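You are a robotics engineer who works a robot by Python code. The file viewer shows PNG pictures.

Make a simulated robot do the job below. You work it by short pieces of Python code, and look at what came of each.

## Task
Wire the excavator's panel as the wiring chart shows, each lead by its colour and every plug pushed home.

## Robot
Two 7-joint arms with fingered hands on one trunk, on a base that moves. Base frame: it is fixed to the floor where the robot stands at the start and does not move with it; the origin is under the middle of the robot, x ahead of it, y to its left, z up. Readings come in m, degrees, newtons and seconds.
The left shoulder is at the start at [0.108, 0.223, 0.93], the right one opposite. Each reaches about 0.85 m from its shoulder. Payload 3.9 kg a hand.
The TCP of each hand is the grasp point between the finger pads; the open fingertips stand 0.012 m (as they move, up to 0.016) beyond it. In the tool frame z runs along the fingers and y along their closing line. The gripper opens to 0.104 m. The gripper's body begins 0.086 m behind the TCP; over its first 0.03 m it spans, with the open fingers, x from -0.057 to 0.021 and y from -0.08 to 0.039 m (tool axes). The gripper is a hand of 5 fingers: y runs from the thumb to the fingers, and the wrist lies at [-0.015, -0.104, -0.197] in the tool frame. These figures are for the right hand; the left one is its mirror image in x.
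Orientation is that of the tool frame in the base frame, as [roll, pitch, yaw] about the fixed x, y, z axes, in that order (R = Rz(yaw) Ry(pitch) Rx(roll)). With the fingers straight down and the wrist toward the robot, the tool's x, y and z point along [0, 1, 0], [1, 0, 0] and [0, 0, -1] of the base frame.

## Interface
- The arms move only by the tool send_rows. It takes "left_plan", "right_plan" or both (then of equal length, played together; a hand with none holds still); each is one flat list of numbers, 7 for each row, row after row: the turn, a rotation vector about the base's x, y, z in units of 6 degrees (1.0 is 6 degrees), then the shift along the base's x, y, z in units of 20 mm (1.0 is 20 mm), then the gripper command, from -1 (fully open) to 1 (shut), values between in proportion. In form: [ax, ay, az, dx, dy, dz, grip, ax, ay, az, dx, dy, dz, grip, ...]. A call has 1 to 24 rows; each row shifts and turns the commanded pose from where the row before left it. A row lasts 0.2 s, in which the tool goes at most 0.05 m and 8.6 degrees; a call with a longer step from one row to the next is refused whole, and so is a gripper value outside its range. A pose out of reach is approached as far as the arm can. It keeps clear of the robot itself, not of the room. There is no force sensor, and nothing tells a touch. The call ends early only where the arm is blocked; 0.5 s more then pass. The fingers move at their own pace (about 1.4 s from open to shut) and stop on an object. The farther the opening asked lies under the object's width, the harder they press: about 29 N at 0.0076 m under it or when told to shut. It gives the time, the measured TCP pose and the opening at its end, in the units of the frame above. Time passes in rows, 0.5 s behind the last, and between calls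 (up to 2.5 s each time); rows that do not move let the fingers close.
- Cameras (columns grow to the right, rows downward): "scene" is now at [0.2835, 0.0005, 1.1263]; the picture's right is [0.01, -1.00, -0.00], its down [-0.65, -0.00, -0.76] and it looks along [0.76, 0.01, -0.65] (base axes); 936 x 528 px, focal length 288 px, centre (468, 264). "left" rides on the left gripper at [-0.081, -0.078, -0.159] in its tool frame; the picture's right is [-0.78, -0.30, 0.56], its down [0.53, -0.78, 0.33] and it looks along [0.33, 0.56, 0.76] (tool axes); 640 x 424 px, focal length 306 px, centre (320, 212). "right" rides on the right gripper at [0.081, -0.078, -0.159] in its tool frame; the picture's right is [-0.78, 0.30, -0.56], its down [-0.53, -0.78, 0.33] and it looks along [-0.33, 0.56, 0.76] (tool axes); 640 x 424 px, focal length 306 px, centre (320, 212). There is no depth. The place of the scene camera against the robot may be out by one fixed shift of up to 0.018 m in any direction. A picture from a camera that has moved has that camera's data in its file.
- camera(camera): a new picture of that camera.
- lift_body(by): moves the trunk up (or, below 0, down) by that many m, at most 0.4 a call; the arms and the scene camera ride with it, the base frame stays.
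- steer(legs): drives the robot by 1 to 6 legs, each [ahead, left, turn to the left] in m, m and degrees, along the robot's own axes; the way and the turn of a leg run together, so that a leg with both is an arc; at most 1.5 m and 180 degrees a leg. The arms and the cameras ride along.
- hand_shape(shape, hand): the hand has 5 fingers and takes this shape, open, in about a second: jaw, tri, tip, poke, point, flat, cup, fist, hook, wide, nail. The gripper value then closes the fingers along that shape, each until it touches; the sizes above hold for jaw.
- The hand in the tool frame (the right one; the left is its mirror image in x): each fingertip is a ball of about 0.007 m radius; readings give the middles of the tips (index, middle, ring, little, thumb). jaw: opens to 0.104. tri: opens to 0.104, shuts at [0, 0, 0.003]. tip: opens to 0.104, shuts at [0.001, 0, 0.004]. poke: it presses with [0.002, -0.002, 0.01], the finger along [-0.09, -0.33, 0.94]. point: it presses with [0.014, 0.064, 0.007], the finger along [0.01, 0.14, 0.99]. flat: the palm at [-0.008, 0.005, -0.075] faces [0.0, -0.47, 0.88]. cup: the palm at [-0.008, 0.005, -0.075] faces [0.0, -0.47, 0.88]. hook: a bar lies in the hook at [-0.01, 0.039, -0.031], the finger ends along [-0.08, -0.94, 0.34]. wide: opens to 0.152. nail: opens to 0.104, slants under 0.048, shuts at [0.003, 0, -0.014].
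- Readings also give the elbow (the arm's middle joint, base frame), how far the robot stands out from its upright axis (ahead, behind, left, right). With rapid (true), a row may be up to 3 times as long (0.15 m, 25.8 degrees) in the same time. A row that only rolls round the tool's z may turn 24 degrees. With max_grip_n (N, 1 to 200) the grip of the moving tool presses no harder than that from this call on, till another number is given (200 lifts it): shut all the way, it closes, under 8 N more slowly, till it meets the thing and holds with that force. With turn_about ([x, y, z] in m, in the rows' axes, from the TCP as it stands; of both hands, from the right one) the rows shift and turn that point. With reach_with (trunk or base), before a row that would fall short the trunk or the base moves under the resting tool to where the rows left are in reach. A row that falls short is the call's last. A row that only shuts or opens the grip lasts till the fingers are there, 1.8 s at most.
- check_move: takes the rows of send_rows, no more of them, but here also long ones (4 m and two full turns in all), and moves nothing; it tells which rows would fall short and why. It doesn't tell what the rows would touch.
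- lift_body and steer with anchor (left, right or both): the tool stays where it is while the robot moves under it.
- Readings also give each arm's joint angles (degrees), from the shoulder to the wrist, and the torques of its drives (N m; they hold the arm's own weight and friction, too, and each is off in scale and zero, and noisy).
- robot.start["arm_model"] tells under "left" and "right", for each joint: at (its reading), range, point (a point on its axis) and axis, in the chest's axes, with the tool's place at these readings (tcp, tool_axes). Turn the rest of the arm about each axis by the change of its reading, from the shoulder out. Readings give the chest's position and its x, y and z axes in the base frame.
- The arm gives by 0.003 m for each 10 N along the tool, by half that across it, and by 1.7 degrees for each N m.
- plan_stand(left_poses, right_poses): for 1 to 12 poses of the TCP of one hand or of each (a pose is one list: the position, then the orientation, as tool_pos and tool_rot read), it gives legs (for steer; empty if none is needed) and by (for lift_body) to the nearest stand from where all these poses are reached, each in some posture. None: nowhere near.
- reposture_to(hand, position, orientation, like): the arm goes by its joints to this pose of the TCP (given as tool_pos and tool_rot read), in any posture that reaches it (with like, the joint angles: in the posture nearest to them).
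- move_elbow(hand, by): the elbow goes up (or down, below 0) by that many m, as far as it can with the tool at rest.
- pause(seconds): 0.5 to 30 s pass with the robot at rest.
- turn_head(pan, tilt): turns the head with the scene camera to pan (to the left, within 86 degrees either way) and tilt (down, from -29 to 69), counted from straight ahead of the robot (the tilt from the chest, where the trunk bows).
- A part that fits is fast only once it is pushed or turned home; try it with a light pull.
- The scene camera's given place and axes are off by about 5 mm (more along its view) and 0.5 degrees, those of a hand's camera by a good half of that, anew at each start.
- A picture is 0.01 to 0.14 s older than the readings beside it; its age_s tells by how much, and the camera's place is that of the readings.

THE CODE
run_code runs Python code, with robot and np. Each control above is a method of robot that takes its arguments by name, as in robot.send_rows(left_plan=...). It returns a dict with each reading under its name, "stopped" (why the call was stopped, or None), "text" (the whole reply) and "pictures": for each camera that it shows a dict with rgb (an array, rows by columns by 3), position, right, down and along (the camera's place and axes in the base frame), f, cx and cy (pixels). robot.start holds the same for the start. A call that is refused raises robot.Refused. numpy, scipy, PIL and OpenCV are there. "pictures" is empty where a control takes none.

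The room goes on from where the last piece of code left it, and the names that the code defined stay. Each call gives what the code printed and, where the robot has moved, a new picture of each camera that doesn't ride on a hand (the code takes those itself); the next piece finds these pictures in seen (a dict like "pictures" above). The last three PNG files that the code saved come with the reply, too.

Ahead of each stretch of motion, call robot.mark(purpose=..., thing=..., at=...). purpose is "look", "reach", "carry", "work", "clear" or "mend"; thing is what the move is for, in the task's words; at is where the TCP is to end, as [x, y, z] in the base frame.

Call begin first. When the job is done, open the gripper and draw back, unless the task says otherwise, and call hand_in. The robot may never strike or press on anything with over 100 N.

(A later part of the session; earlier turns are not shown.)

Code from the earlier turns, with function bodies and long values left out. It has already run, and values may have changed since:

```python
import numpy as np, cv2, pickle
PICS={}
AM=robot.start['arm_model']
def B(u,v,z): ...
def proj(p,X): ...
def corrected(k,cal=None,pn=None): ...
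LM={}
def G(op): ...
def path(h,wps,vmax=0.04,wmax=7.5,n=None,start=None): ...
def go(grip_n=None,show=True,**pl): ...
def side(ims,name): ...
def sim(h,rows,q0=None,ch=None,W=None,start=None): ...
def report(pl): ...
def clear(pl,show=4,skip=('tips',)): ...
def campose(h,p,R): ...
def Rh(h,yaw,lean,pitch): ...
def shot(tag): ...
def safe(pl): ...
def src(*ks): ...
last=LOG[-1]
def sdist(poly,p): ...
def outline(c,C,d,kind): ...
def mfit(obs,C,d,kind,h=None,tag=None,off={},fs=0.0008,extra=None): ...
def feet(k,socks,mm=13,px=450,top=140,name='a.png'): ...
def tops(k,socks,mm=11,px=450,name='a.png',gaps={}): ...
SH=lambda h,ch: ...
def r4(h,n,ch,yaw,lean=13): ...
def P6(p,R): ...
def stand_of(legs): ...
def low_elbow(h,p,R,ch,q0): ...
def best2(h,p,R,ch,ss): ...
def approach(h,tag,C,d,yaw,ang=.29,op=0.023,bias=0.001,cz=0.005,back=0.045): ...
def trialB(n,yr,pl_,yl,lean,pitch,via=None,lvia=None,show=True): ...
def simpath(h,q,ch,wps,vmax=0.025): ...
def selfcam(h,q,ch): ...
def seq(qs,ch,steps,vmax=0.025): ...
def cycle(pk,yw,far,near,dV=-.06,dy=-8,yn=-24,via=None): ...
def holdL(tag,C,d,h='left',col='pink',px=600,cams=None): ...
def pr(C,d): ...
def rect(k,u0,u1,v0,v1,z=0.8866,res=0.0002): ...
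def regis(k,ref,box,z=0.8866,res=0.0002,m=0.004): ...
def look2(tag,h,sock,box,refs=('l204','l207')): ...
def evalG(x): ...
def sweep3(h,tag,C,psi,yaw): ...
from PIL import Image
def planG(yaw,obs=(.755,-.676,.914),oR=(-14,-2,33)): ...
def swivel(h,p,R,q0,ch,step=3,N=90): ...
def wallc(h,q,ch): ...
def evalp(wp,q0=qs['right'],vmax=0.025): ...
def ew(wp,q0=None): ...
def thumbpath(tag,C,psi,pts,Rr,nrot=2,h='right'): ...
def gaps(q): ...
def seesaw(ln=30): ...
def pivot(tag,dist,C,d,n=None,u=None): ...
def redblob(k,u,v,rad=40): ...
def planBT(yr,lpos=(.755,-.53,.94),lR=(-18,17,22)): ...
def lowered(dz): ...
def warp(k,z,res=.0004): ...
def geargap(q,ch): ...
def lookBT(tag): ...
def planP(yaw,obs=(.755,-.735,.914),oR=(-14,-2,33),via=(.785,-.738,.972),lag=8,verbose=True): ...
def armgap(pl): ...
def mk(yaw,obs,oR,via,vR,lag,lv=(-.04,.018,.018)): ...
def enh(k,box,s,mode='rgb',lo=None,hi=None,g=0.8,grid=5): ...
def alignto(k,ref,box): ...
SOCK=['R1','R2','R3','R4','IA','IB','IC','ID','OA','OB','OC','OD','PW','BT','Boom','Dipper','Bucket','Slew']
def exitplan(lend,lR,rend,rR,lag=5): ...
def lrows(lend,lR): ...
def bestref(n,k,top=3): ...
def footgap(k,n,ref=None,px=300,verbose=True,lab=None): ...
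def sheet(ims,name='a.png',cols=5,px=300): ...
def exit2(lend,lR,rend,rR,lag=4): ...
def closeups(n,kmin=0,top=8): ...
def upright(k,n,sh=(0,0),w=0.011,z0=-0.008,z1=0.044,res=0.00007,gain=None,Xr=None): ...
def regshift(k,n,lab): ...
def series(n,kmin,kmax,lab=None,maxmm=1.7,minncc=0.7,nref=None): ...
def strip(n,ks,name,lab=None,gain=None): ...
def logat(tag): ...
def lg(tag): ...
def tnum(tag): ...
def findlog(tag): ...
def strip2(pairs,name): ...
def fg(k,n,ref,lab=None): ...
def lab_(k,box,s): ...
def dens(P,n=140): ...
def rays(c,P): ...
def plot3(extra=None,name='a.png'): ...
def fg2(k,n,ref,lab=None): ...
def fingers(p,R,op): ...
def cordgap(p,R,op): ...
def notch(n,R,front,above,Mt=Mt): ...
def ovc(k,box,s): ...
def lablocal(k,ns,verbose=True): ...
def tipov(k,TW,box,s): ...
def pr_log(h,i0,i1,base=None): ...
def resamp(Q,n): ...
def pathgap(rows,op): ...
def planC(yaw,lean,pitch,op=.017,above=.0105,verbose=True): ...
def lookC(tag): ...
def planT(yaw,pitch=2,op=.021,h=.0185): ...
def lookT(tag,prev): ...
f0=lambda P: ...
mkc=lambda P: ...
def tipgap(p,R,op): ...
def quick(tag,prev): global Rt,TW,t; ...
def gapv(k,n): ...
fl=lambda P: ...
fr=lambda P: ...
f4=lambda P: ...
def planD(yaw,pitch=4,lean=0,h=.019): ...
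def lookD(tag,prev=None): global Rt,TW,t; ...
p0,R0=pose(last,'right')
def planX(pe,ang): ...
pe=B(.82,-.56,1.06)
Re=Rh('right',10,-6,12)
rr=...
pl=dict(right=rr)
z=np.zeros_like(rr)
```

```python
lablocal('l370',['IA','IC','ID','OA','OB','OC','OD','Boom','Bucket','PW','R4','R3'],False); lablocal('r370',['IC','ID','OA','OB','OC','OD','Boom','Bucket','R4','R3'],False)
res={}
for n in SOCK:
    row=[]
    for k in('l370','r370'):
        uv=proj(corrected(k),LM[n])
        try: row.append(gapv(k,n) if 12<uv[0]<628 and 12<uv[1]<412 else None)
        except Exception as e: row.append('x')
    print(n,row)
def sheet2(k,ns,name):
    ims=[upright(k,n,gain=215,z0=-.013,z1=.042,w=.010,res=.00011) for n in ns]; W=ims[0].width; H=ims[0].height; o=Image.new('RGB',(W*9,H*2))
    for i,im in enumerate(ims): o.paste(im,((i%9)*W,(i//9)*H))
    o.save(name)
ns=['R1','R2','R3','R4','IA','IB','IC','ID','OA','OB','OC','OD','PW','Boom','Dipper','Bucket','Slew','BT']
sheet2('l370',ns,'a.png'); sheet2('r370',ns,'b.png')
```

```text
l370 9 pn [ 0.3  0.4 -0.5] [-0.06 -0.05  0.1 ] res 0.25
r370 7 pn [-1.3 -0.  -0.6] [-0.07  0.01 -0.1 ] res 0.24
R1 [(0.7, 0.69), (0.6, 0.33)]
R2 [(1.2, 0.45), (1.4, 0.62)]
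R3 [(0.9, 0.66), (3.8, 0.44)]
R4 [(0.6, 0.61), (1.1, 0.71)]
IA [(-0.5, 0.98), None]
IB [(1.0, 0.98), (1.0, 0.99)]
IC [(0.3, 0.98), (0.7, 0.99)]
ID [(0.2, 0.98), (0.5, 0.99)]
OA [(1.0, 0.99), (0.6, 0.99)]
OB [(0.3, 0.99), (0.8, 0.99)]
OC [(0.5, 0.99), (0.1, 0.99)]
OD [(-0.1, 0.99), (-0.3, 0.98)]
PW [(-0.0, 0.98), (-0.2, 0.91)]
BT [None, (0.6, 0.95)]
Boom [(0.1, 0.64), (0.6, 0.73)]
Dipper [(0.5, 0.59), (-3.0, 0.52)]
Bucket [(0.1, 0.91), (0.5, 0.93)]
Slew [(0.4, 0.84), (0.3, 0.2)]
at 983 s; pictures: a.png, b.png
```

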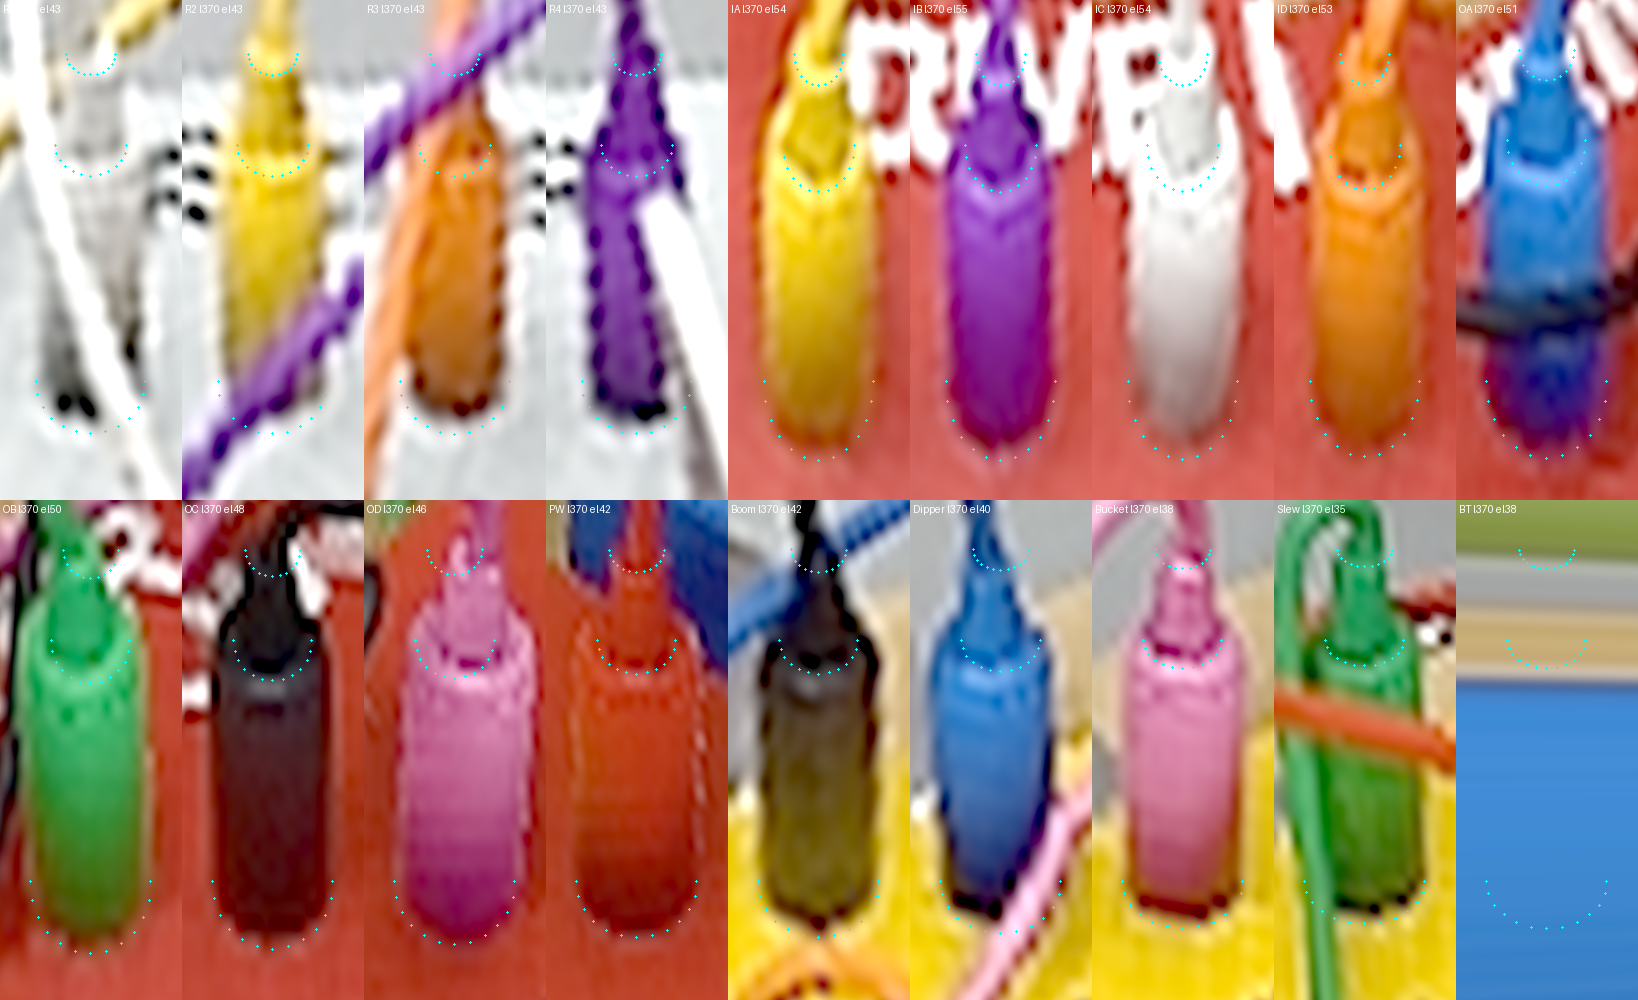

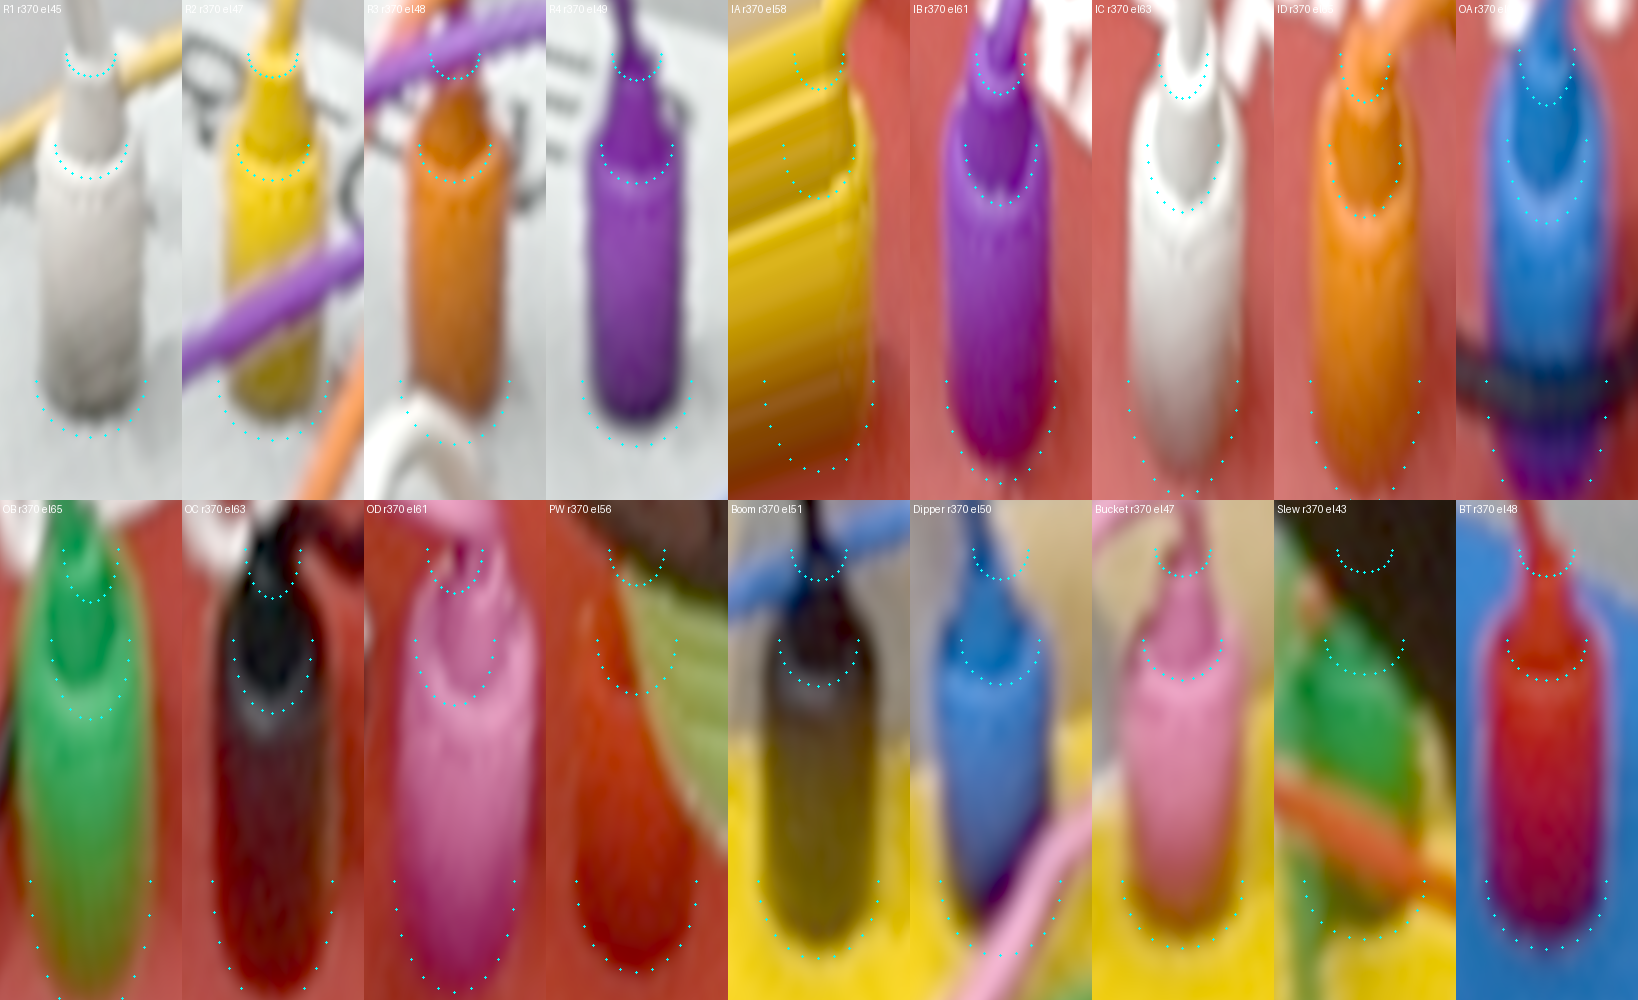

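```python
for n in ['R1','R2','R3','R4','IB','OA']:
    out=[]
    for k in PICS:
        if k[0] in 'lr' and k[1:].isdigit() and int(k[1:])>=196:
            try: c=corrected(k)
            except Exception: continue
            X=LM[n]; uv=proj(c,X); v=c['position']-X; el=np.degrees(np.arcsin(v[2]/np.linalg.norm(v)))
            if 20<uv[0]<620 and 20<uv[1]<404 and v@c['along']<0 and np.linalg.norm(v)<0.40 and el<50 and (int(k[1:])>=300 or n[0]=='R'):
                try: g=gapv(k,n)
                except Exception: continue
                if g and g[1]>0.9: out.append((k,g[0]))
    print(n,len(out),'median',np.median([g for _,g in out]).round(2) if out else None,out[-10:])
side([upright(k,n,gain=215,z0=-.013,z1=.042,w=.010,res=.0001) for n in['R2','R3','R4'] for k in['r342','r365','r369']],'a.png')
```

```text
R1 0 median None []
R2 0 median None []
R3 0 median None []
R4 0 median None []
IB 45 median 0.8 [('r352', 0.8), ('r353', 0.9), ('r354', 0.7), ('r355', 0.9), ('r356', 0.8), ('r357', 0.8), ('r358', 0.8), ('r360', 0.7), ('r362', 0.9), ('r363', 0.8)]
OA 8 median 0.7 [('r312', 0.8), ('r313', 0.7), ('r314', 0.8), ('r315', 0.6), ('r316', 0.7), ('r321', 1.0), ('r328', 0.5), ('r329', 0.5)]
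at 983 s; pictures: a.png
```

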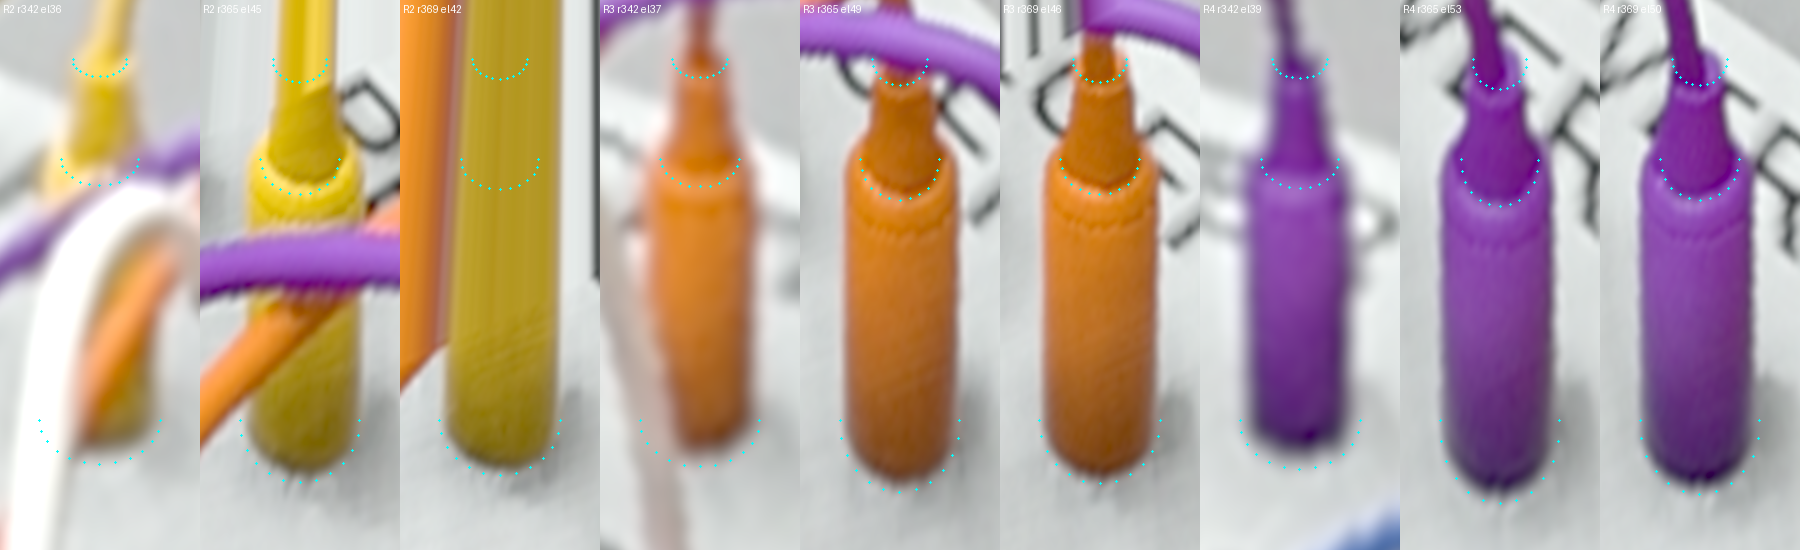

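Request:
hand_in()

```text
Handed in.
```

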